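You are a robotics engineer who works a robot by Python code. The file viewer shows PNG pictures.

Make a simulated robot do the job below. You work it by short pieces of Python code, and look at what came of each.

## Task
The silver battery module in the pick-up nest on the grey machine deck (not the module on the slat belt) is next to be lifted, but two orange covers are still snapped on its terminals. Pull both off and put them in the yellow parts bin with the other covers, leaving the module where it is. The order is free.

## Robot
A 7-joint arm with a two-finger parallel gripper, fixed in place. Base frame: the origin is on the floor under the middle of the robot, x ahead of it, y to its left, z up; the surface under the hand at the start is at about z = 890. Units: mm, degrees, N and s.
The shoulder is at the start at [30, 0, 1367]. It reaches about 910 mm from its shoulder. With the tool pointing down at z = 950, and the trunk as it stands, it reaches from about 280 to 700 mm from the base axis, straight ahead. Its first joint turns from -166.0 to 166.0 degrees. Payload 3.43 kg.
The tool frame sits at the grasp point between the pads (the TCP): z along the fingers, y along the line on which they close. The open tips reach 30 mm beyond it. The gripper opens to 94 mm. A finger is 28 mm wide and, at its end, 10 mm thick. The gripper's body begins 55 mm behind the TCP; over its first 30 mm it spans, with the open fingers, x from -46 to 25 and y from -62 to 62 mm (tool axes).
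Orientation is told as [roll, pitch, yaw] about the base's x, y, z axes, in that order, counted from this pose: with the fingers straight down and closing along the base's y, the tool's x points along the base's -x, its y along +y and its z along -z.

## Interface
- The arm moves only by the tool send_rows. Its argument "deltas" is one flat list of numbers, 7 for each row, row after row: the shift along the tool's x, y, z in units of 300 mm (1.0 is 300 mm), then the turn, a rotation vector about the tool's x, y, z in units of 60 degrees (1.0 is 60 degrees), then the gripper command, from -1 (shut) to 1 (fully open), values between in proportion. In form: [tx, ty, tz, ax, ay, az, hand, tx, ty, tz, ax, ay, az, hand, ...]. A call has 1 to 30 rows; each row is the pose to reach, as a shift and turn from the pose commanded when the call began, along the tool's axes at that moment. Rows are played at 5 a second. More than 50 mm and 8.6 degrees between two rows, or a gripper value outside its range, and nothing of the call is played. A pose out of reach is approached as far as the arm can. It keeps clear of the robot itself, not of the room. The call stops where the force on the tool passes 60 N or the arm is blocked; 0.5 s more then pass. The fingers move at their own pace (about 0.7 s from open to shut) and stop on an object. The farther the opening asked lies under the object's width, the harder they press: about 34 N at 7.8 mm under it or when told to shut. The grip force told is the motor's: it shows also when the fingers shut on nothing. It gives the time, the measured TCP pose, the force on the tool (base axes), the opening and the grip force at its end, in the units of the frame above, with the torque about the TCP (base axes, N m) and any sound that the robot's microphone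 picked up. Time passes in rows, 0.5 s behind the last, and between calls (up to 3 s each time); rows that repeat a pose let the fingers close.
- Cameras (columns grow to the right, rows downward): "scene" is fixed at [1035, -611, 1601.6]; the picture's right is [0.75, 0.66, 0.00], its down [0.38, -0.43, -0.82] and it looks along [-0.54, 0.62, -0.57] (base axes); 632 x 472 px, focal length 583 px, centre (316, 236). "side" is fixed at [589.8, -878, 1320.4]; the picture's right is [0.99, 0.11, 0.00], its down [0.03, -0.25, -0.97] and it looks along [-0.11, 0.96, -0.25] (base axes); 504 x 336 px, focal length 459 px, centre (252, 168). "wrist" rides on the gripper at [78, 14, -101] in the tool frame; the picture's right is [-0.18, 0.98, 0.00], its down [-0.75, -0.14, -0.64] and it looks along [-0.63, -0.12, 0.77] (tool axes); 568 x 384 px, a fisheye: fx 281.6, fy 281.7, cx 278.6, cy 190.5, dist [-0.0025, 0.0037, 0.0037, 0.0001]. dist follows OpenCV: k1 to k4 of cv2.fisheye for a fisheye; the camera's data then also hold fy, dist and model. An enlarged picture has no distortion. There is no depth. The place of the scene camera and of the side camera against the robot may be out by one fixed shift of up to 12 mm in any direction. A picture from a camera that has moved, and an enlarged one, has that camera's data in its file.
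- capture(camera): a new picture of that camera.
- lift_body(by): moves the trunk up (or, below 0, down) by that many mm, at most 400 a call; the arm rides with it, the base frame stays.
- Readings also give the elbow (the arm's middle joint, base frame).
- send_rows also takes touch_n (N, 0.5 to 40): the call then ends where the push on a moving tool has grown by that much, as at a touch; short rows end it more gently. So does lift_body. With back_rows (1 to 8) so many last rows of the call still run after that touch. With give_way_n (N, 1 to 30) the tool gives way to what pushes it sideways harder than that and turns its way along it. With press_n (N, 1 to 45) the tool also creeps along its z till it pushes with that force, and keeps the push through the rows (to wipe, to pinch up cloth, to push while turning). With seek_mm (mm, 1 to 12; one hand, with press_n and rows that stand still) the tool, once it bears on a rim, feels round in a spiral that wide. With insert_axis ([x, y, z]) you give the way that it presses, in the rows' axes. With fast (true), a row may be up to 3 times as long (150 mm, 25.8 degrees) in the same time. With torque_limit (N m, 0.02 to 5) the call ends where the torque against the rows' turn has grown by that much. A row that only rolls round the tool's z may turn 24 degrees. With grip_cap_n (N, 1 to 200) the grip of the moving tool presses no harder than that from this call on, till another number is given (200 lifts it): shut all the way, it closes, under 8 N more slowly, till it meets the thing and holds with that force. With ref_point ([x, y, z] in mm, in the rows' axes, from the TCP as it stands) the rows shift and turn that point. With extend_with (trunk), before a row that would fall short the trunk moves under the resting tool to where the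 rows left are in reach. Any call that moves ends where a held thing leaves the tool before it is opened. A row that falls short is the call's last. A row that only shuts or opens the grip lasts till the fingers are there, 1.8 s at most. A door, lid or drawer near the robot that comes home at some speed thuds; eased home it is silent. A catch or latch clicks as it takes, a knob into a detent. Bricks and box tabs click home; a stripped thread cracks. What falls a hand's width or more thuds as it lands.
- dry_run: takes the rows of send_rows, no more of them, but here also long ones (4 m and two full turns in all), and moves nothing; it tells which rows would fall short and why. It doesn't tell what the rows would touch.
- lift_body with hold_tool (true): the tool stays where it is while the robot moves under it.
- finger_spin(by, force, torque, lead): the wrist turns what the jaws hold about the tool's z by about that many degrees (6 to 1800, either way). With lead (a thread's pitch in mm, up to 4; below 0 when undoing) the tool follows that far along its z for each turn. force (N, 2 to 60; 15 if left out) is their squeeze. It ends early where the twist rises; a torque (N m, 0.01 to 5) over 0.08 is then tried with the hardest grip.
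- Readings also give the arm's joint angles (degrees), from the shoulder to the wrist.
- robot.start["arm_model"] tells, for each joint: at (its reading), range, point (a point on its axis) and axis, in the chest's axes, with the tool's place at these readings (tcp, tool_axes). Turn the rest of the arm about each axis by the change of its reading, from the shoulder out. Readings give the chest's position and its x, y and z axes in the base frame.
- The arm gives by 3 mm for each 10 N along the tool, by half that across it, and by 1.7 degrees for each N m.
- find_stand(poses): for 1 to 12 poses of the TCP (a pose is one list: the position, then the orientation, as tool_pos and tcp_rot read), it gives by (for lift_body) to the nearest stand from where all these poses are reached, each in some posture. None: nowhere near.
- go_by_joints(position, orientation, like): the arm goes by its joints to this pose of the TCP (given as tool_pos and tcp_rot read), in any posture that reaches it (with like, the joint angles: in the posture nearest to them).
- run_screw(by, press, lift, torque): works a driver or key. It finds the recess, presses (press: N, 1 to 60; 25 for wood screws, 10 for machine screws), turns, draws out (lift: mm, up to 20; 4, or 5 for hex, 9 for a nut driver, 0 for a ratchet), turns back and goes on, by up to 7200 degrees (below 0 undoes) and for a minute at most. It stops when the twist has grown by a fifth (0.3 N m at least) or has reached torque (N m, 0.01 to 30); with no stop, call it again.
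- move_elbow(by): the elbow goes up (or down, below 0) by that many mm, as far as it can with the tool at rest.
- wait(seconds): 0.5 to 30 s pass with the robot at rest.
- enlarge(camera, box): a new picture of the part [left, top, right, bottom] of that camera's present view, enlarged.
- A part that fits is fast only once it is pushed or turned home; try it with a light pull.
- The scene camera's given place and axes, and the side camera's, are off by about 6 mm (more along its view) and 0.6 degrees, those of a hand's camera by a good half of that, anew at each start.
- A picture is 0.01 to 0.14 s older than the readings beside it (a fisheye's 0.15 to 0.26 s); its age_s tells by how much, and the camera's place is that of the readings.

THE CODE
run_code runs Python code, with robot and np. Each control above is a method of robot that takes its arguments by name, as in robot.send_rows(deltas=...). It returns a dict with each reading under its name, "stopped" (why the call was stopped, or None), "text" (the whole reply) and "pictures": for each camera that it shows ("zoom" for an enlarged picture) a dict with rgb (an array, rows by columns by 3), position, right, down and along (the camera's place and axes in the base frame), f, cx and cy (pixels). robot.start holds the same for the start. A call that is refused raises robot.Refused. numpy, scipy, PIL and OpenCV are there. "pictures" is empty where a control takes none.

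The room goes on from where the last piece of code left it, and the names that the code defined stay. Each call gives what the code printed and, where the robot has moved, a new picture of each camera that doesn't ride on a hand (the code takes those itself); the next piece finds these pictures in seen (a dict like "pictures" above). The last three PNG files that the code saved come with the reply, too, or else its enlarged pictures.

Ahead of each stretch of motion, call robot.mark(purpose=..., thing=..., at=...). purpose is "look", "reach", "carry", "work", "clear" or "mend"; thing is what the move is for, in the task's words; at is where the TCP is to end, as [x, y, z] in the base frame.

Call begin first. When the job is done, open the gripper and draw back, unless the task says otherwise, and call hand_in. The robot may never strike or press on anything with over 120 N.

Request:
begin()

```text
The code runs in /workdir/runs/start0.
time: 0.0
tool_pos: [401.6, -28.1, 1292.0]
tcp_rot: [0.0, 0.0, 0.0]
force: [0.0, -0.4, 0.3]
wrist_torque: [0.02, 0.02, 0.01]
finger_gap: 94.1
finger_force: 0.1
joint angles: [7.4, 12.2, 3.5, 124.2, -1.1, 43.7, -3.2]
elbow: [141.8, -12.7, 1717.4]
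trunk travel left (down, up): [-376.0, 214.0]
chest position: [1.0, -0.2, 1366.5]
chest axes: [[1.0, 0.0004, -0.0002], [-0.0004, 1.0, 0.0], [0.0002, 0.0, 1.0]]
at 0 s; pictures: scene, side
```

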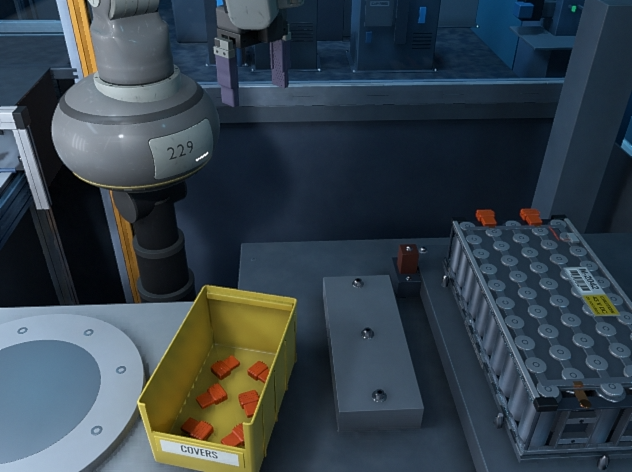

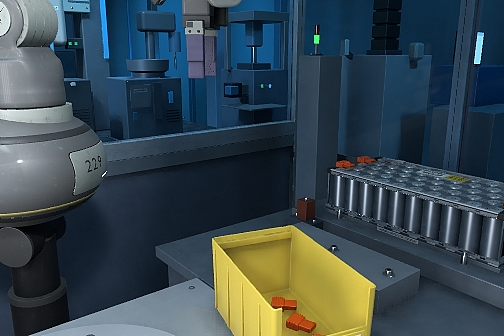

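```python
from PIL import Image
print(robot.start.keys())
for k,p in robot.start['pictures'].items():
    print(k,{a:b for a,b in p.items() if a!='rgb'})
z1=robot.enlarge(camera='scene',box=[455,185,565,265])
z2=robot.enlarge(camera='side',box=[320,135,400,190])
w=robot.capture(camera='wrist')
print(z1['text'])
for z in (z1,z2,w):
    for k,p in z['pictures'].items():
        print(k,p['rgb'].shape,{a:b for a,b in p.items() if a!='rgb'})
Image.fromarray(z1['pictures']['zoom']['rgb']).save('a.png')
Image.fromarray(z2['pictures']['zoom']['rgb']).save('b.png')
Image.fromarray(w['pictures']['wrist']['rgb']).save('c.png')
print(robot.start['arm_model'])
```

```text
dict_keys(['stopped', 'text', 'time', 'tool_pos', 'tcp_rot', 'force', 'wrist_torque', 'finger_gap', 'finger_force', 'joint angles', 'elbow', 'trunk travel left (down, up)', 'chest position', 'chest axes', 'pictures', 'arm_model'])
scene {'position': array([1035. , -611. , 1601.6]), 'right': array([0.7531, 0.6579, 0.    ]), 'down': array([ 0.3756, -0.43  , -0.821 ]), 'along': array([-0.5401,  0.6183, -0.5709]), 'f': 582.7, 'cx': 316.0, 'cy': 236.0, 'age_s': 0.087}
wrist {'position': array([ 324.4,  -13.9, 1393.4]), 'right': array([ 1.848e-01,  9.827e-01, -1.000e-04]), 'down': array([ 0.7538, -0.1417,  0.6417]), 'along': array([ 0.6306, -0.1186, -0.767 ]), 'f': 281.6, 'cx': 278.6, 'cy': 190.5, 'fy': 281.7, 'dist': array([-0.0025,  0.0037,  0.0037,  0.0001]), 'model': 'fisheye', 'age_s': 0.218}
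side {'position': array([ 589.8, -878. , 1320.4]), 'right': array([0.9936, 0.1126, 0.    ]), 'down': array([ 0.028 , -0.2472, -0.9686]), 'along': array([-0.1091,  0.9624, -0.2488]), 'f': 458.9, 'cx': 252.0, 'cy': 168.0, 'age_s': 0.065}
5.75 times; it has an f, cx and cy of its own
zoom (472, 632, 3) {'position': array([1035. , -611. , 1601.6]), 'right': array([0.7531, 0.6579, 0.    ]), 'down': array([ 0.3756, -0.43  , -0.821 ]), 'along': array([-0.5401,  0.6183, -0.5709]), 'f': 3347.7, 'cx': -798.6, 'cy': 299.2, 'age_s': 0.087}
zoom (336, 504, 3) {'position': array([ 589.8, -878. , 1320.4]), 'right': array([0.9936, 0.1126, 0.    ]), 'down': array([ 0.028 , -0.2472, -0.9686]), 'along': array([-0.1091,  0.9624, -0.2488]), 'f': 2803.6, 'cx': -407.8, 'cy': 201.6, 'age_s': 0.065}
wrist (384, 568, 3) {'position': array([ 324.4,  -13.9, 1393.4]), 'right': array([ 1.848e-01,  9.827e-01, -1.000e-04]), 'down': array([ 0.7538, -0.1417,  0.6417]), 'along': array([ 0.6306, -0.1186, -0.767 ]), 'f': 281.6, 'cx': 278.6, 'cy': 190.5, 'fy': 281.7, 'dist': array([-0.0025,  0.0037,  0.0037,  0.0001]), 'model': 'fisheye', 'age_s': 0.218}
{'at': [7.43, 12.17, 3.51, 124.16, -1.07, 43.7, -3.25], 'range': [[-164.0, 164.0], [-84.0, 118.0], [-147.0, 147.0], [2.0, 147.0], [-164.0, 164.0], [-115.0, 115.0], [-172.0, 172.0]], 'point': [[29.8, 0.0, -165.4], [29.8, 0.0, 0.2], [52.6, -3.0, 107.0], [142.4, -12.4, 348.2], [243.6, -18.8, 296.4], [401.2, -27.7, 131.2], [401.2, -27.7, 61.2]], 'axis': [[0.0002, 0.0, -1.0], [0.1294, 0.9916, 0.0], [0.2089, -0.0273, 0.9776], [0.0699, 0.9975, 0.0129], [0.6899, -0.039, -0.7228], [0.0564, 0.9984, -0.0001], [0.0002, -0.0001, -1.0]], 'slides': [False, False, False, False, False, False, False], 'tcp': [401.3, -27.7, -73.8], 'tool_axes': [[-1.0, -0.0003, -0.0002], [-0.0003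, 1.0, -0.0001], [0.0002, -0.0001, -1.0]]}
at 0 s; pictures: a.png, b.png, c.png
```

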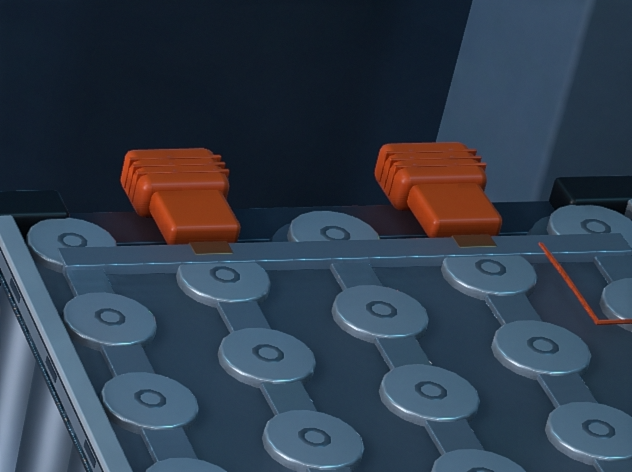

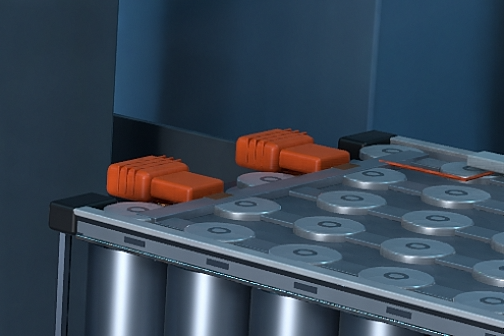

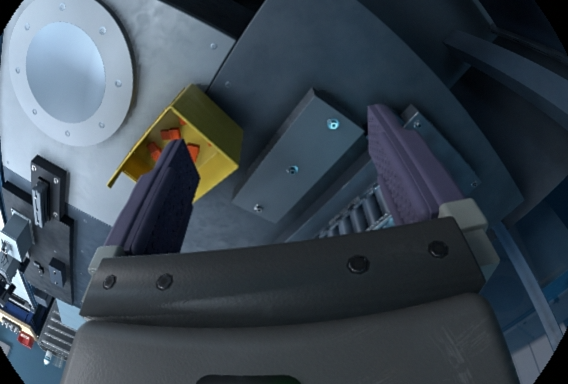

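```python
def Z(cam,box,name=None):
    p=robot.enlarge(camera=cam,box=box)['pictures']['zoom']
    if name: Image.fromarray(p['rgb']).save(name)
    return p
zs=z1['pictures']['zoom']; zd=z2['pictures']['zoom']
b1=Z('scene',[170,350,290,450],'a.png')
b2=Z('side',[255,285,335,336],'b.png')
b3=Z('scene',[400,180,632,472],'c.png')
```

```text
at 0 s; pictures: a.png, b.png, c.png
```

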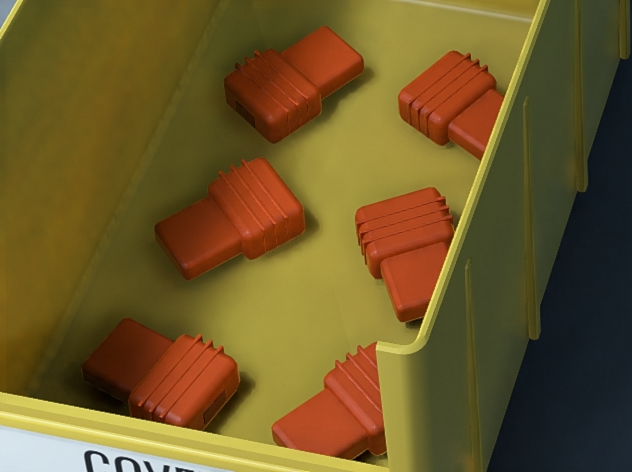

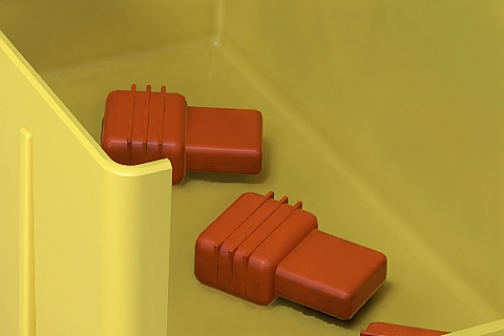

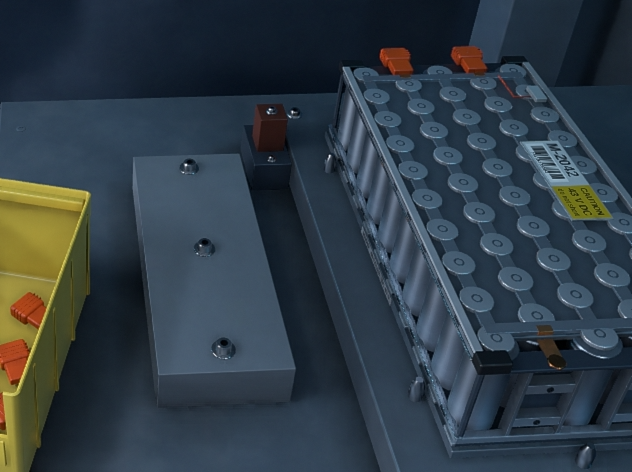

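```python
c1=Z('scene',[550,370,620,425],'a.png')
c2=Z('scene',[468,198,550,238],'b.png')
c3=Z('side',[330,148,385,178],'c.png')
```

```text
at 0 s; pictures: a.png, b.png, c.png
```

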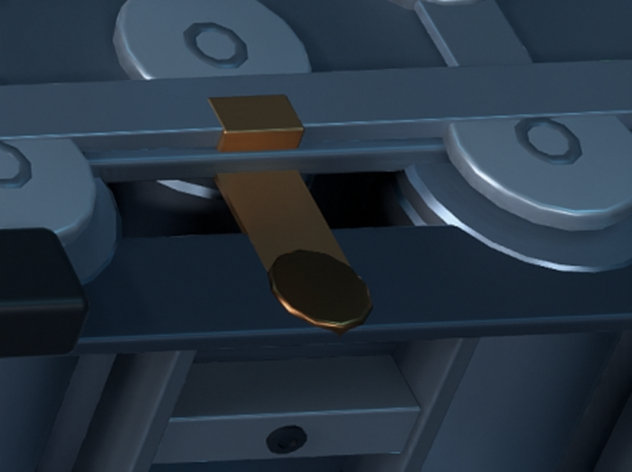

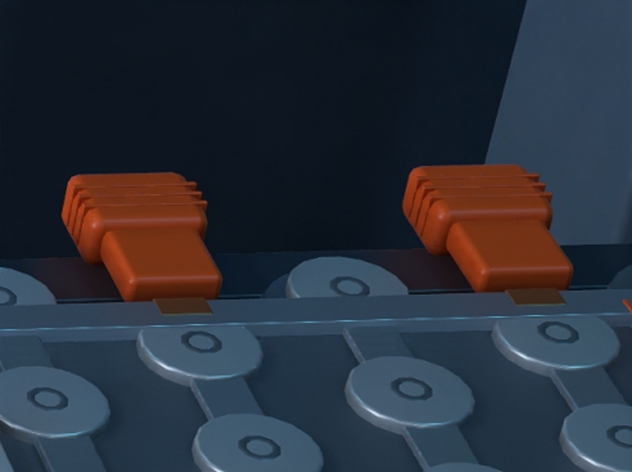

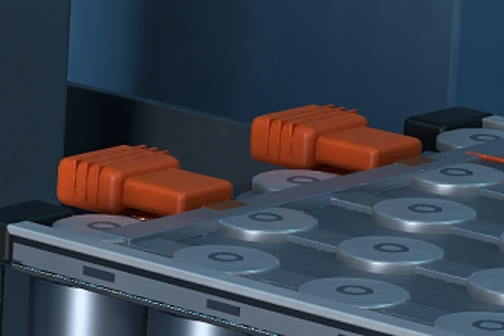

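```python
import cv2
def ray(p,u,v):
    if p.get('model')=='fisheye':
        K=np.array([[p['f'],0,p['cx']],[0,p['fy'],p['cy']],[0,0,1]])
        x,y=cv2.fisheye.undistortPoints(np.array([[[u,v]]],float),K,np.array(p['dist']))[0,0]
    else:
        x,y=(u-p['cx'])/p['f'],(v-p['cy'])/p['f']
    d=x*np.array(p['right'])+y*np.array(p['down'])+np.array(p['along'])
    return np.array(p['position'],float),d/np.linalg.norm(d)
def tri(*obs):
    A=np.zeros((3,3));b=np.zeros(3);R=[]
    for p,u,v in obs:
        o,d=ray(p,u,v);M=np.eye(3)-np.outer(d,d);A+=M;b+=M@o;R.append((o,M))
    X=np.linalg.solve(A,b)
    return X.round(1),[round(float(np.linalg.norm(M@(X-o))),1) for o,M in R]
def onz(p,u,v,z):
    o,d=ray(p,u,v);return (o+d*(z-o[2])/d[2]).round(1)
def proj(p,X):
    d=np.array(X,float)-p['position'];c=np.array([d@p['right'],d@p['down'],d@p['along']])
    if p.get('model')=='fisheye':
        K=np.array([[p['f'],0,p['cx']],[0,p['fy'],p['cy']],[0,0,1]])
        return cv2.fisheye.distortPoints(np.array([[c[:2]/c[2]]]),K,np.array(p['dist']))[0,0]
    return np.array([p['cx']+p['f']*c[0]/c[2],p['cy']+p['f']*c[1]/c[2]])
S=robot.start['pictures']['scene'];D=robot.start['pictures']['side'];W0=w['pictures']['wrist']
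print('head1 top',tri((c2,138,191),(c3,118,155)))
print('head2 top',tri((c2,480,183),(c3,308,114)))
print('tail1 top',tri((c2,163,251),(c3,179,179)))
print('tail2 top',tri((c2,513,244),(c3,369,137)))
print('tail1 near-left',tri((c2,135,278),(c3,182,193)))
print('tail2 near-left',tri((c2,486,270),(c3,376,150)))
print('cell',tri((zs,72,241),(zd,135,210)))
print('cell',tri((zs,223,279),(zd,245,205)))
print('cell',tri((zs,110,317),(zd,213,231)))
print('bin corners')
print(tri((S,205,287),(D,213,238)))
print(tri((S,297,299),(D,292,226),(W0,243,131)))
print(tri((S,246,425),(D,376,286)))
print(tri((S,139,404),(D,277,309)))
print('screws',tri((S,358,283),(D,334,249)),tri((S,380,396),(D,389,272)))
for uv in [(453,222),(566,216),(538,402)]: print(onz(S,*uv,1020))
m1=Z('scene',[120,270,320,472],'a.png'); m2=Z('side',[200,215,390,336],'b.png'); m3=Z('wrist',[90,60,270,220],'c.png')
```

```text
head1 top (array([ 689.7,  237. , 1053.1]), [2.2, 2.2])
head2 top (array([ 746.5,  292.4, 1052.9]), [2.6, 2.6])
tail1 top (array([ 704.5,  221.4, 1050.8]), [2.2, 2.2])
tail2 top (array([ 761.6,  277.7, 1050.1]), [2.7, 2.7])
tail1 near-left (array([ 704.3,  208.8, 1050. ]), [2.4, 2.4])
tail2 near-left (array([ 761.5,  263.9, 1049.8]), [2.6, 2.6])
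cell (array([ 681.8,  188.4, 1045.5]), [2.5, 2.5])
cell (array([ 725. ,  200. , 1045.5]), [2.8, 2.8])
cell (array([ 709.1,  161.7, 1044.8]), [2.8, 2.8])
bin corners
(array([ 450.9, -202.6, 1026.5]), [1.4, 1.4])
(array([ 550.5, -104.8,  998.4]), [4.2, 28.4, 29.6])
(array([ 687.2, -337.7, 1030.3]), [0.7, 0.7])
(array([ 565.4, -401.6, 1028.3]), [0.6, 0.6])
screws (array([633.5, -41. , 982. ]), [38.7, 38.7]) (array([ 743.5, -141.5,  951.5]), [2.4, 2.4])
[ 642.4  215.6 1020. ]
[ 788.6  369.9 1020. ]
[ 929.4  -71.6 1020. ]
at 0 s; pictures: a.png, b.png, c.png
```

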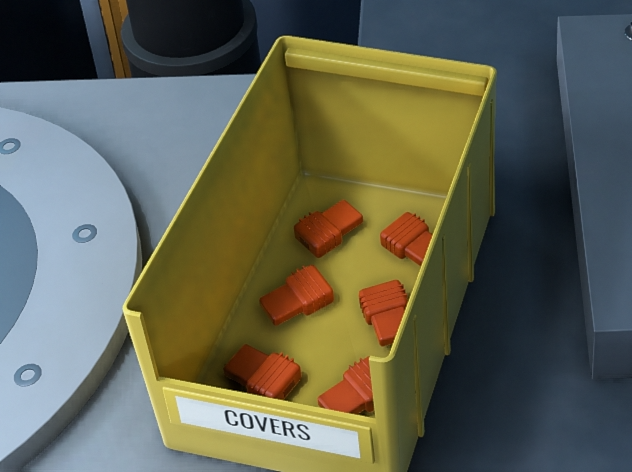

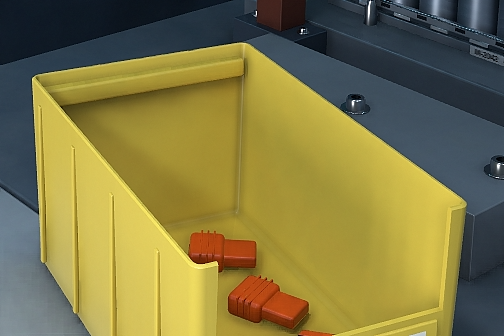

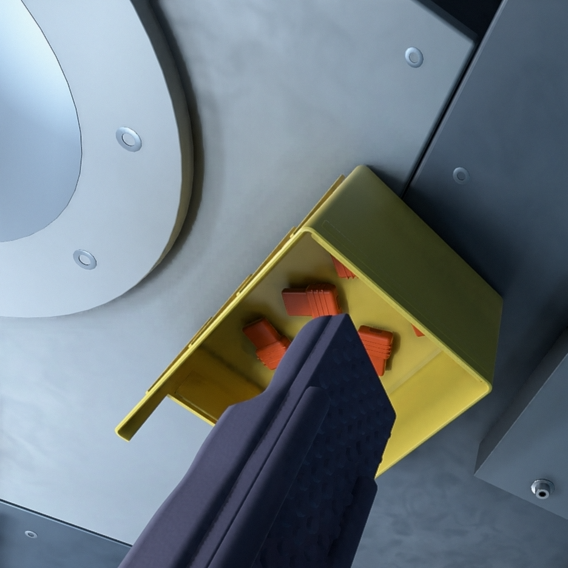

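```python
print('bin RL',tri((m1,282,38),(m2,35,76)),tri((m1,282,38),(m2,35,76),(m3,303,229)))
print('bin RR',tri((m1,495,69),(m2,245,43)),tri((m1,495,69),(m2,245,43),(m3,492,387)))
print('bin FL',tri((m1,127,310),(m2,197,267)),tri((m1,127,310),(m2,197,267),(m3,117,432)))
print('bin FR',tri((m1,388,358),(m2,465,205)))
print('bin cover',tri((b1,262,195),(b2,255,222)))
print('screw',tri((S,358,283),(m3,542,489)),tri((S,367,333),(D,334,249),(W0,293,170)))
g1=Z('scene',[190,0,320,120],'a.png'); g2=Z('side',[150,0,260,90],'b.png'); g3=Z('side',[270,90,440,250],'c.png')
```

```text
bin RL (array([ 450.7, -201.3, 1026.5]), [0.9, 0.9]) (array([ 446.8, -198.7, 1023.7]), [1.6, 3.5, 3.8])
bin RR (array([ 576.1, -130.4, 1025.4]), [1.2, 1.2]) (array([ 572.7, -125.9, 1021. ]), [1.6, 4.2, 3.5])
bin FL (array([ 562. , -399.5, 1025.7]), [0.3, 0.3]) (array([ 559.3, -396.9, 1021.9]), [1.4, 3.1, 2.5])
bin FR (array([ 687.3, -330.4, 1025.9]), [0.2, 0.2])
bin cover (array([ 581.5, -295.4,  957.9]), [7.1, 7.1])
screw (array([ 643.3,  -92.9, 1061.3]), [15.8, 15.8]) (array([651.8, -46.4, 944.3]), [2.4, 5.0, 3.7])
at 0 s; pictures: a.png, b.png, c.png
```

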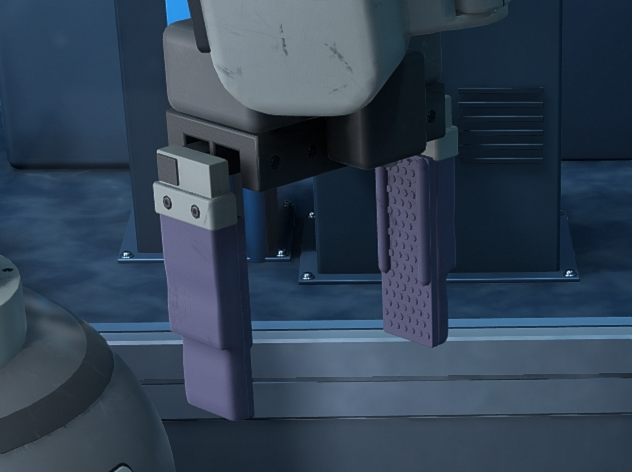

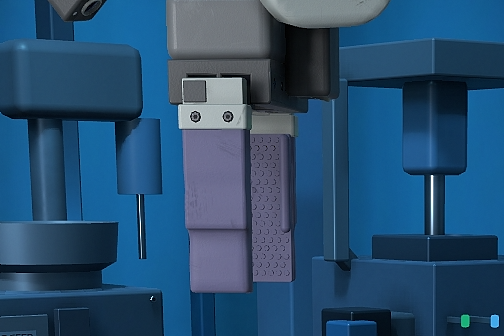

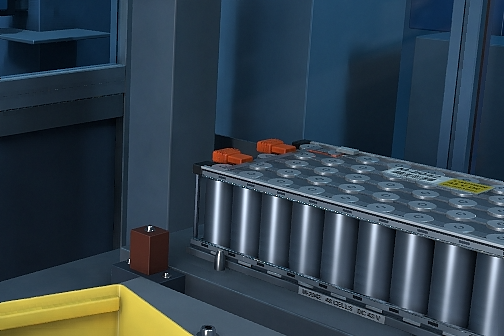

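```python
T=np.array([401.6,-28.1,1292.0])
for nm,X in [('+y inner,+x',T+[14,47,-30]),('+y inner,-x',T+[-14,47,-30]),('-y inner +x',T+[14,-47,-30]),('-y outer +x',T+[14,-57,-30]),('-y outer -x',T+[-14,-57,-30])]:
    print(nm,proj(g1,X).round(),proj(g2,X).round(),proj(W0,X).round())
print(tri((g1,432,347),(g2,293,283)),tri((g1,384,331),(g2,247,283)),tri((g1,237,421),(g2,251,293)),tri((g1,186,404),(g2,190,292)))
h1=Z('scene',[400,0,632,270],'a.png'); h2=Z('side',[200,0,504,240],'b.png'); h3=Z('wrist',[340,0,568,300],'c.png')
```

```text
+y inner,+x [426. 367.] [290. 302.] [365. 155.]
+y inner,-x [376. 351.] [237. 302.] [364. 110.]
-y inner +x [252. 437.] [252. 315.] [207. 179.]
-y outer +x [232. 445.] [247. 317.] [192. 182.]
-y outer -x [182. 426.] [188. 316.] [175. 143.]
(array([ 417.6,   20.3, 1271.2]), [0.7, 0.7]) (array([ 393.2,   18.3, 1271.8]), [0.0, 0.0]) (array([ 417.7,  -84. , 1272.3]), [0.6, 0.6]) (array([ 389.2,  -84.2, 1272. ]), [1.2, 1.2])
at 0 s; pictures: a.png, b.png, c.png
```

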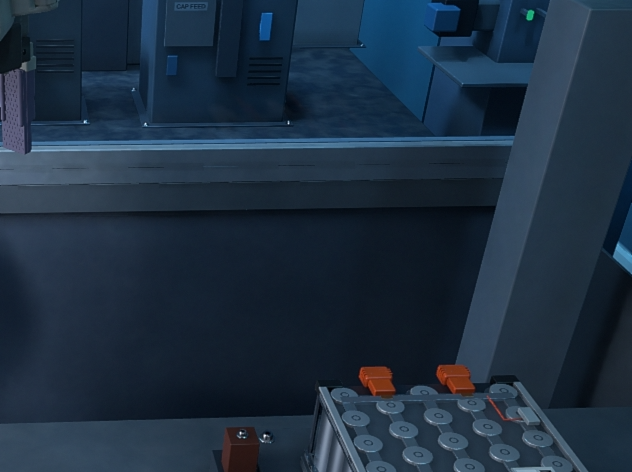

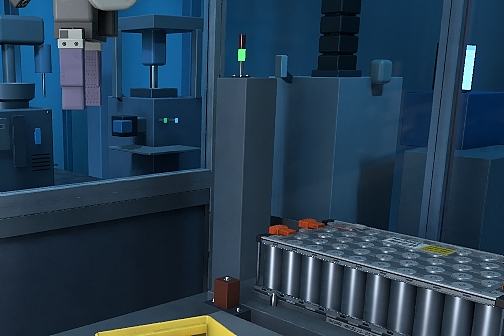

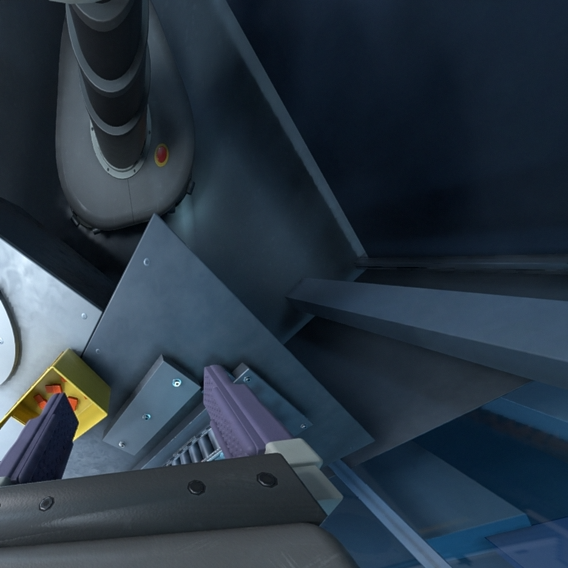

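```python
print('pillar top',tri((h1,590,10),(h2,247,80)))
print('pillar base',onz(h3,289,298,0),onz(h3,305,281,0))
print('wall base',onz(h3,225,0,0),onz(h3,357,262,0),onz(h3,283,343,0))
print('deck corner',tri((S,241,243),(D,156,247)),tri((S,241,243),(D,156,247),(h3,156,213)), onz(h3,375,441,890))
print('screw',tri((S,358,283),(h3,177,383)))
print('red block',tri((b3,271,111),(g3,150,229)))
from scipy.spatial.transform import Rotation as Rot
R0=np.diag([-1.,1,-1])
def R_of(rpy): return Rot.from_euler('xyz',rpy,degrees=True).as_matrix()@R0
def rpy_of(R): return Rot.from_matrix(R@R0).as_euler('xyz',degrees=True)
def draw_box(p,img,c,a,b,ra,rb,rz,col=(0,255,0),s=1):
    P={}
    for i in (0,1):
        for j in (0,1):
            for k in (0,1):
                P[i,j,k]=proj(p,c+a*ra[i]+b*rb[j]+np.array([0,0,rz[k]]))*s
    for q in P:
        for ax in range(3):
            if q[ax]==0:
                r=list(q);r[ax]=1
                cv2.line(img,tuple(np.round(P[q]).astype(int)),tuple(np.round(P[tuple(r)]).astype(int)),col,1,cv2.LINE_AA)
th=np.radians(44.3);a=np.array([np.cos(th),np.sin(th),0]);b=np.array([-np.sin(th),np.cos(th),0])
H1=np.array([689.7,237,1053.1]);H2=np.array([746.5,292.4,1052.9])
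for p,nm,off in((c2,'a.png',np.array([1.5,1.5,0])*0),(c3,'b.png',0)):
    img=cv2.resize(p['rgb'],None,fx=2,fy=2,interpolation=cv2.INTER_CUBIC)
    for H,uv in zip((H1,H2),((138,191),(480,183)) if p is c2 else ((118,155),(308,114))):
        o,d=ray(p,*uv);Hh=o+d*((H-o)@d)
        draw_box(p,img,Hh,a,b,(-15,15),(-12,12),(-17,0),s=2)
        draw_box(p,img,Hh,a,b,(-11,11),(-35,-12),(-15,-3),(255,255,0),s=2)
    Image.fromarray(img).save(nm)
```

```text
pillar top (array([ 643.1,  792. , 1294.5]), [2.5, 2.5])
pillar base [641.5 829.    0. ] [573. 893.   0.]
wall base [-263.2  388.4    0. ] [ 536.5 1135.8    0. ] [901.4 863.3   0. ]
deck corner (array([275.2,  24.1, 902.9]), [0.8, 0.8]) (array([269.7,  30.4, 898.6]), [1.7, 3.5, 2.5]) [929.8 697.2 890. ]
screw (array([563.2,  42.4, 941.7]), [0.1, 0.1])
red block (array([602.2, 136.8, 986.3]), [1.8, 1.8])
at 0 s; pictures: a.png, b.png
```

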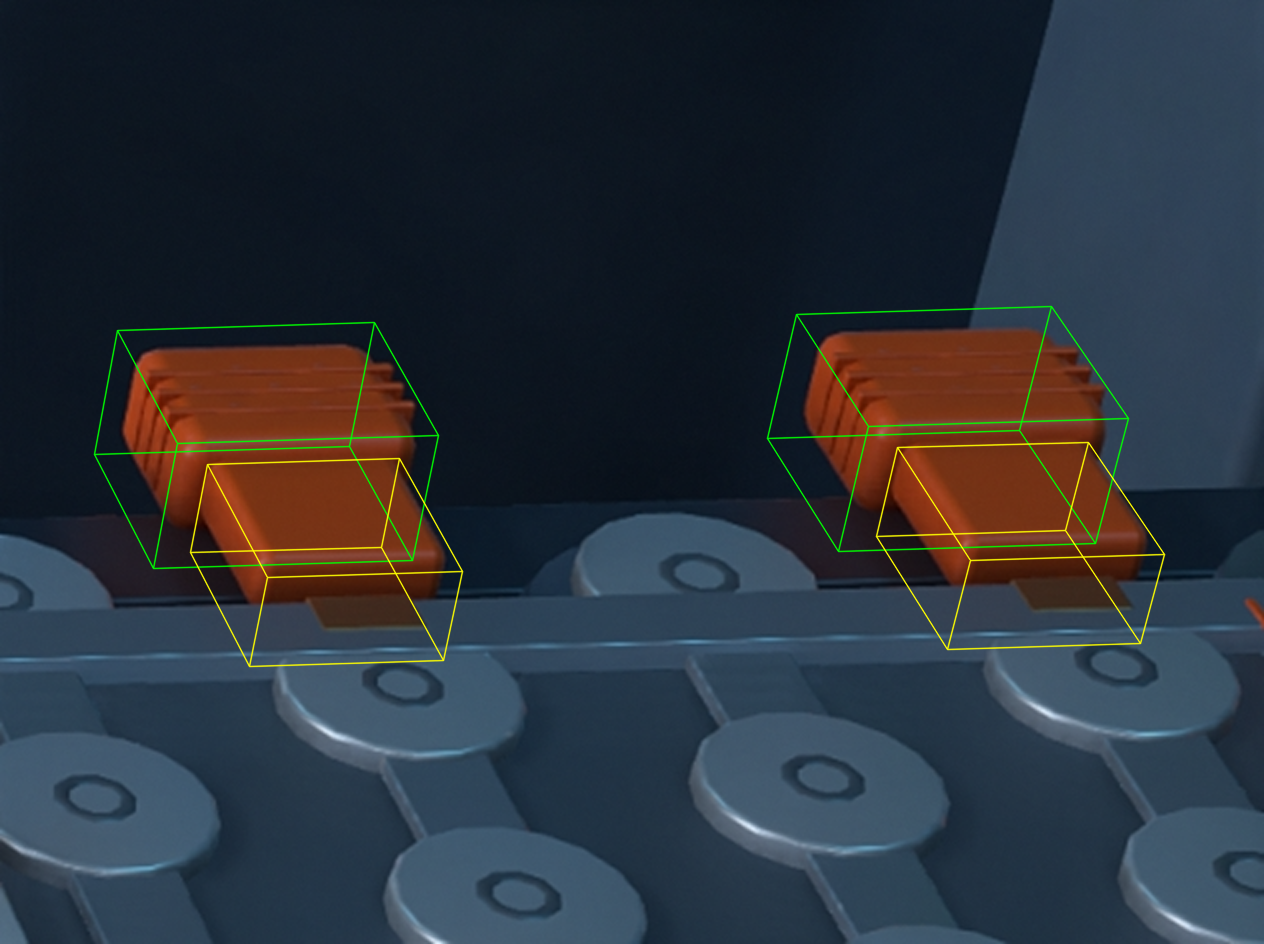

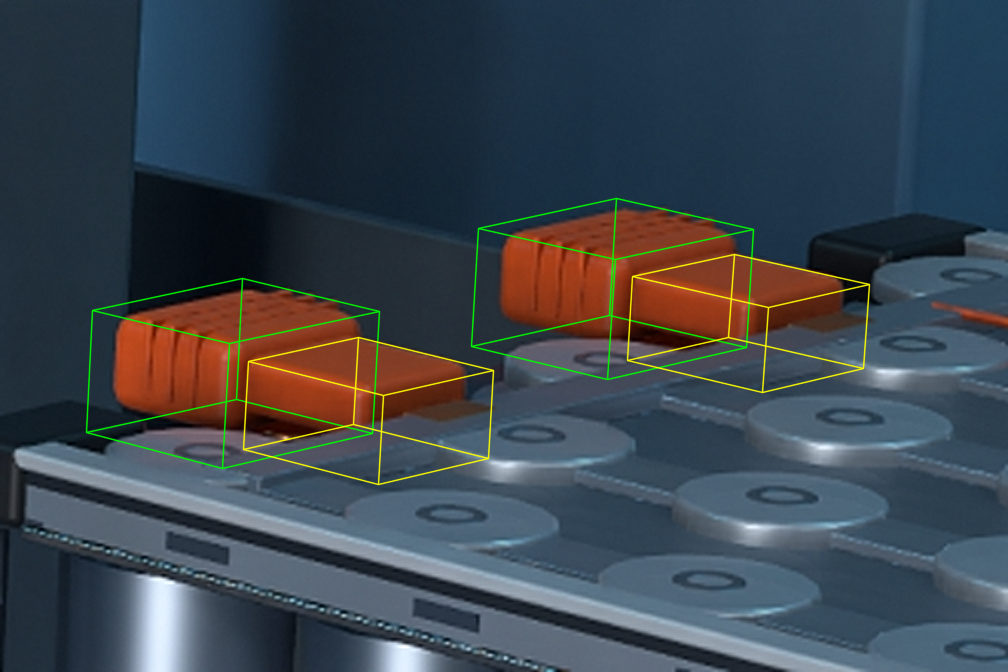

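```python
ez=np.array([0,0,1.])
def Rg(al,be):
    al,be=np.radians([al,be])
    u=np.sin(be)*b+np.cos(be)*ez
    z=-np.cos(al)*u+np.sin(al)*a; y=np.cos(al)*a+np.sin(al)*u
    return np.column_stack([np.cross(y,z),y,z])
off=np.array([-3,2,-9.])
def pose(H,al,be,dz=0):
    R=Rg(al,be)
    # low fingertip corner 12 mm under the top of the head, a little outboard of its middle
    corner=H+off-12*ez+b*(14*np.cos(np.radians(2*be)) if be<45 else 0)+dz*ez
    P=corner-R@np.array([14,0,30.])
    return list(P)+list(rpy_of(R))
r=robot.find_stand(poses=[pose(H1,0,25)]);print(r)
for be in (0,10,20,30):
    p=pose(H1,0,be);Wp=np.array(p[:3])-205*Rg(0,be)[:,2]
    print('c1',be,np.round(p),round(np.hypot(Wp[0]-30.8,Wp[1])),round(Wp[2]),robot.find_stand(poses=[p])['text'])
for be in (20,30,40,45,50,60):
    for al in (4,6,8,10,12,14,16,18):
        p=pose(H2,al,be);Wp=np.array(p[:3])-205*Rg(al,be)[:,2]
        d=np.hypot(Wp[0]-30.8,Wp[1])
        if 680<d<708: print('c2',be,al,round(d),round(Wp[2]),robot.find_stand(poses=[p])['text'])
```

```text
{'stopped': None, 'text': 'by: -100.0', 'by': -100.0, 'pictures': {}}
c1 0 [ 687.  239. 1062.    0.    0.  -46.] 698 1267 by: None
c1 10 [ 684.  242. 1064.    0.  -10.  -46.] 683 1266 by: None
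c1 20 [ 681.  245. 1065.   -0.  -20.  -46.] 670 1258 by: None
c1 30 [ 680.  246. 1065.    0.  -30.  -46.] 660 1243 by: -100.0
c2 20 10 707 1254 by: None
c2 20 12 699 1253 by: None
c2 20 14 692 1251 by: None
c2 20 16 685 1249 by: None
c2 30 8 705 1240 by: None
c2 30 10 698 1239 by: None
c2 30 12 690 1238 by: None
c2 30 14 683 1236 by: None
c2 40 6 706 1220 by: None
c2 40 8 698 1219 by: None
c2 40 10 691 1218 by: None
c2 40 12 683 1217 by: None
c2 45 6 704 1207 by: None
c2 45 8 696 1206 by: None
c2 45 10 688 1205 by: None
c2 45 12 680 1204 by: None
c2 50 6 701 1193 by: None
c2 50 8 693 1192 by: None
c2 50 10 685 1191 by: None
c2 60 4 705 1161 by: None
c2 60 6 697 1161 by: None
c2 60 8 689 1160 by: None
c2 60 10 681 1160 by: None
at 0 s; pictures: scene, side
```

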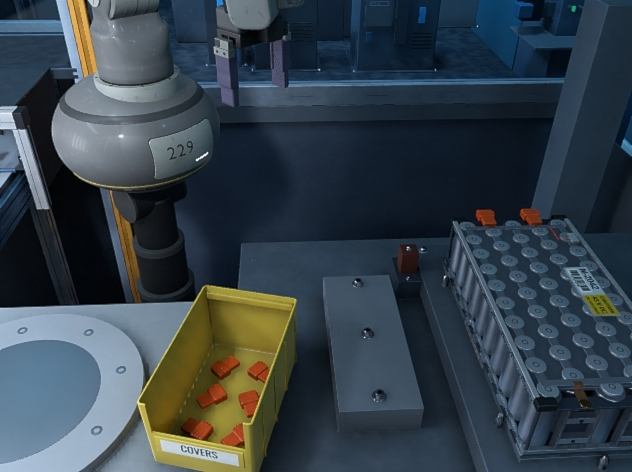

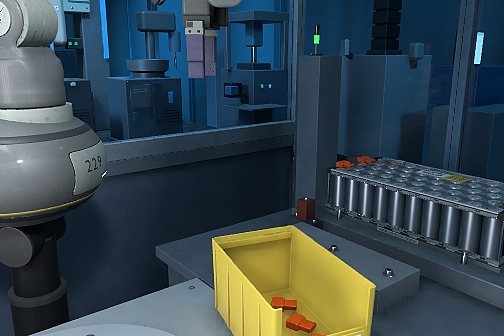

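```python
from scipy.spatial.transform import Slerp
cur={'P':np.array(robot.start['tool_pos'],float),'R':R_of(robot.start['tcp_rot'])}
def rows_of(poses,P0=None,Rr=None):
    P0=cur['P'] if P0 is None else P0; Rr=cur['R'] if Rr is None else Rr
    out=[]
    for P,R,g in poses:
        out+=list(Rr.T@(np.array(P)-P0)/300)+list(Rot.from_matrix(Rr.T@R).as_rotvec(degrees=True)/60)+[g]
    return [float(x) for x in out]
def line(P1,R1,n,g,P0=None,Rr=None):
    P0=cur['P'] if P0 is None else P0; Rr=cur['R'] if Rr is None else Rr
    sl=Slerp([0,1],Rot.from_matrix([Rr,R1]))
    return [(P0+(np.array(P1)-P0)*t,sl(t).as_matrix(),g) for t in np.arange(1,n+1)/n]
def test(H,al,be,dz=None):
    p=pose(H,al,be);R=Rg(al,be);P=np.array(p[:3]);Wp=P-205*R[:,2]
    if dz is None: dz=1366.7-Wp[2]
    r=robot.dry_run(deltas=rows_of(line(P+dz*ez,R,15,0)))
    print(al,be,round(np.hypot(Wp[0]-30.8,Wp[1])),round(dz),r['text'])
for be in (0,10,20,30): test(H1,0,be)
for al,be in ((12,30),(14,30),(16,30),(20,30),(6,45),(8,45),(10,45),(12,45),(14,45),(16,45)): test(H2,al,be)
```

```text
0 0 698 100 every row is in reach
0 10 683 101 every row is in reach
0 20 670 109 every row is in reach
0 30 660 124 every row is in reach
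12 30 690 129 every row is in reach
14 30 683 130 every row is in reach
16 30 675 132 every row is in reach
20 30 661 137 every row is in reach
6 45 704 160 every row is in reach
8 45 696 160 every row is in reach
10 45 688 161 every row is in reach
12 45 680 162 every row is in reach
14 45 673 164 every row is in reach
16 45 665 165 every row is in reach
at 0 s; pictures: scene, side
```

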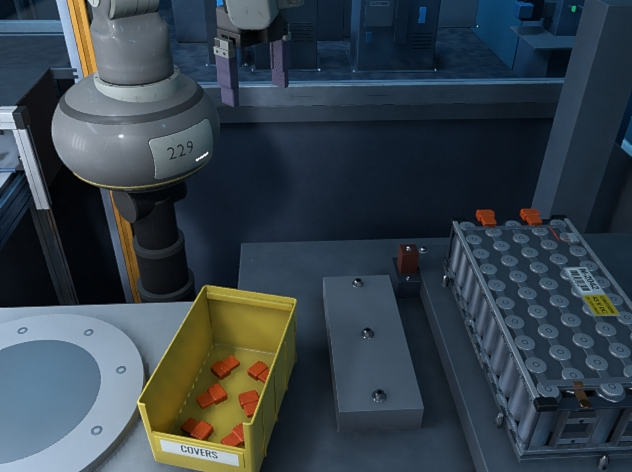

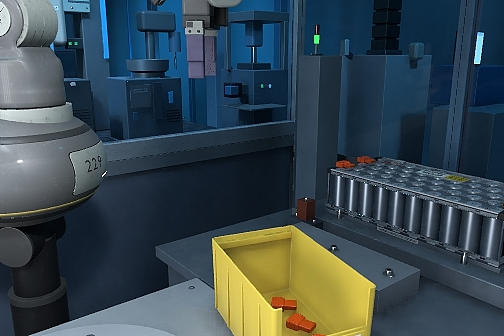

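```python
e1,e2=onz(S,0,308,900),onz(S,193,302,900);d=(e2-e1)[:2];d/=np.linalg.norm(d)
dist=abs(e1[0]*d[1]-e1[1]*d[0]);o,dd=ray(D,105,170);rb=abs(o[0]*dd[1]-o[1]*dd[0])/np.hypot(dd[0],dd[1])
print('table edge',dist,'body radius',rb)
assert dist>rb+50
def G(mm): return 2*mm/94-1
def send(poses,**kw):
    r=robot.send_rows(deltas=rows_of(poses),**kw)
    if r['stopped']: cur['P']=np.array(r['tool_pos'],float);cur['R']=R_of(r['tcp_rot'])
    else: cur['P']=np.array(poses[-1][0],float);cur['R']=poses[-1][1]
    print(r['text']);print('cmd',cur['P'].round(1),rpy_of(cur['R']).round(1));return r
def ease(n): 
    t=np.arange(1,n+1)/n;return t*t*(3-2*t)
def bez(ctrl,R1,n,g0,g1,tr=(0,1),tg=(0,1)):
    C=[cur['P']]+[np.array(c,float) for c in ctrl];sl=Slerp([0,1],Rot.from_matrix([cur['R'],R1]));out=[]
    for t in ease(n):
        Q=C
        while len(Q)>1: Q=[(1-t)*p+t*q for p,q in zip(Q,Q[1:])]
        s=np.clip((t-tr[0])/(tr[1]-tr[0]),0,1);sg=np.clip((t-tg[0])/(tg[1]-tg[0]),0,1)
        out.append((Q[0],sl(s).as_matrix(),g0+(g1-g0)*sg))
    return out
R1=Rg(0,22);P1=np.array(pose(H1,0,22)[:3])+42*ez
robot.mark(purpose='reach',thing='first orange cover',at=[float(x) for x in P1])
r=robot.lift_body(by=-130);print(r['text'])
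cur['P']=np.array(r['tool_pos'],float);cur['R']=R_of(r['tcp_rot'])
path=bez([P1+np.array([-40,-40,50]),P1],R1,16,1,G(46))
dr=robot.dry_run(deltas=rows_of(path));print(dr['text'])
if 'every row' in dr['text']:
    r=send(path)
    W1=robot.capture(camera='wrist')['pictures']['wrist'];Image.fromarray(W1['rgb']).save('a.png')
    s1=Z('scene',[440,150,560,240],'b.png');d1=Z('side',[305,115,395,180],'c.png')
```

```text
table edge 348.68516657867485 body radius 167.37753441138173
time: 2.0
tool_pos: [401.2, -28.0, 1163.8]
tcp_rot: [0.0, 0.0, 0.0]
force: [0.3, -0.5, -0.1]
wrist_torque: [0.03, -0.01, 0.0]
finger_gap: 94.1
finger_force: 0.1
joint angles: [7.0, 12.0, 3.0, 124.1, -0.9, 43.9, -3.5]
elbow: [141.5, -13.5, 1584.7]
trunk travel left (down, up): [-246.0, 344.0]
chest position: [0.4, 0.4, 1236.2]
chest axes: [[1.0, 0.0, -0.0001], [0.0, 1.0, 0.0], [0.0001, 0.0, 1.0]]
every row is in reach
time: 5.6
tool_pos: [682.5, 245.7, 1106.2]
tcp_rot: [-0.2, -22.0, -45.4]
force: [1.0, 0.2, 0.7]
wrist_torque: [0.0, 0.01, 0.01]
finger_gap: 46.8
finger_force: 0.1
joint angles: [-31.7, 62.9, -13.0, 46.8, -10.4, 64.4, 75.8]
elbow: [322.6, 172.5, 1370.5]
joints allow a turn about the tool's z of: [110.0, -260.0]
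trunk travel left (down, up): [-246.0, 344.0]
chest position: [0.7, 0.6, 1236.6]
chest axes: [[1.0, 0.0, -0.0003], [0.0, 1.0, -0.0002], [0.0003, 0.0002, 1.0]]
cmd [ 680.9  245.  1107.2] [ -0.  -22.  -45.7]
at 6 s; pictures: scene, side, a.png, b.png, c.png
```

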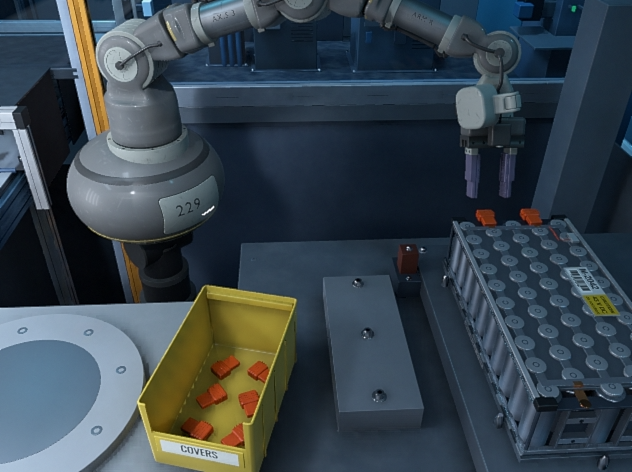

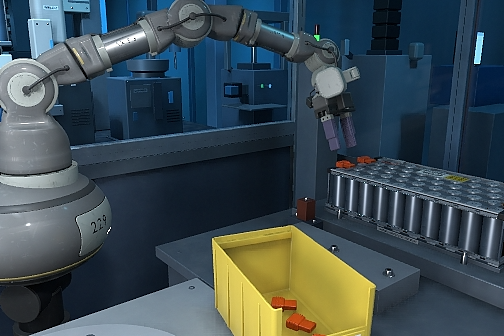

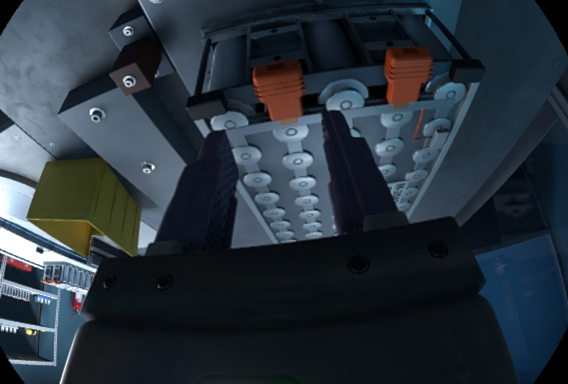

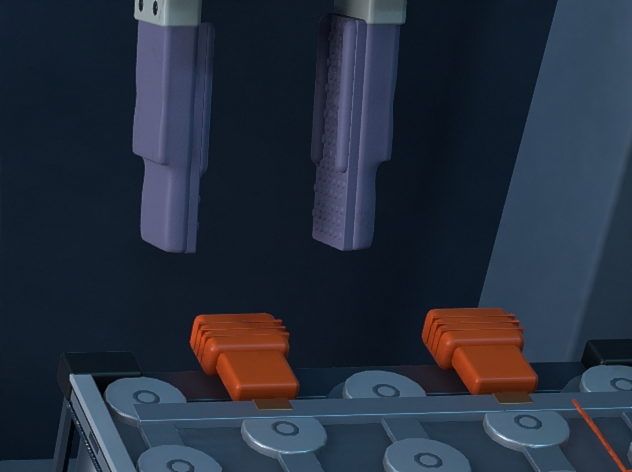

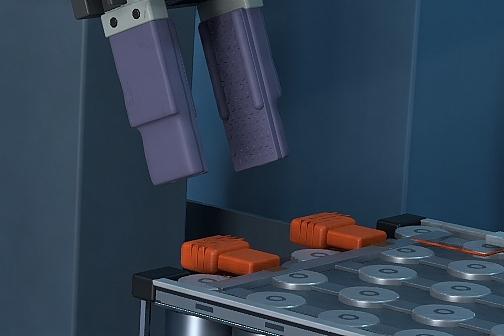

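```python
Pm=np.array(r['tool_pos']);Rm=R_of(r['tcp_rot']);gap=r['finger_gap']
def tp(x,y,z): return Pm+Rm@np.array([x,y,z])
for nm,X,o in [('+y inner -x',tp(-14,gap/2,30),((s1,343,251),(d1,279,160))),('+y inner +x',tp(14,gap/2,30),((s1,312,238),(d1,235,172))),
               ('-y inner -x',tp(-14,-gap/2,30),((s1,196,253),(d1,207,171))),('-y outer +x',tp(14,-gap/2-10,30),((s1,140,239),(d1,153,186)))]:
    t=tri(*o);print(nm,X.round(1),t,(t[0]-X).round(1),'tool',(Rm.T@(t[0]-X)).round(1))
w1=Z('wrist',[185,30,375,160],'a.png');w2=Z('wrist',[330,20,500,140],'b.png')
for nm,p in (('a.png',w1),('b.png',w2)):
    img=(255*(p['rgb']/255.)**0.6).astype(np.uint8);img=cv2.resize(img,None,fx=2,fy=2,interpolation=cv2.INTER_CUBIC)
    for H in (H1,H2):
        draw_box(p,img,H+off,a,b,(-13,13),(-11,11),(-14,0),s=2)
    for X in (tp(14,gap/2,30),tp(-14,gap/2,30),tp(14,-gap/2,30),tp(-14,-gap/2,30)):
        cv2.circle(img,tuple(np.round(proj(p,X)*2).astype(int)),3,(255,255,0),-1)
    Image.fromarray(img).save(nm)
```

```text
+y inner -x [ 716.1  244.8 1083.6] (array([ 717.5,  238.5, 1092.7]), [2.2, 2.2]) [ 1.4 -6.3  9.1] tool [-8.5 -3.5 -6.4]
+y inner +x [ 697.9  263.3 1073.1] (array([ 699.3,  256.9, 1082.4]), [2.5, 2.5]) [ 1.4 -6.4  9.3] tool [-8.6 -3.5 -6.6]
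-y inner -x [ 682.7  212.  1083.7] (array([ 682. ,  206.5, 1092.9]), [2.7, 2.7]) [-0.7 -5.5  9.2] tool [-6.6 -4.4 -7.2]
-y outer +x [ 657.4  223.4 1073.2] (array([ 658. ,  216.3, 1083.7]), [2.1, 2.1]) [ 0.6 -7.1 10.5] tool [-9.  -4.6 -7.6]
at 6 s; pictures: a.png, b.png
```

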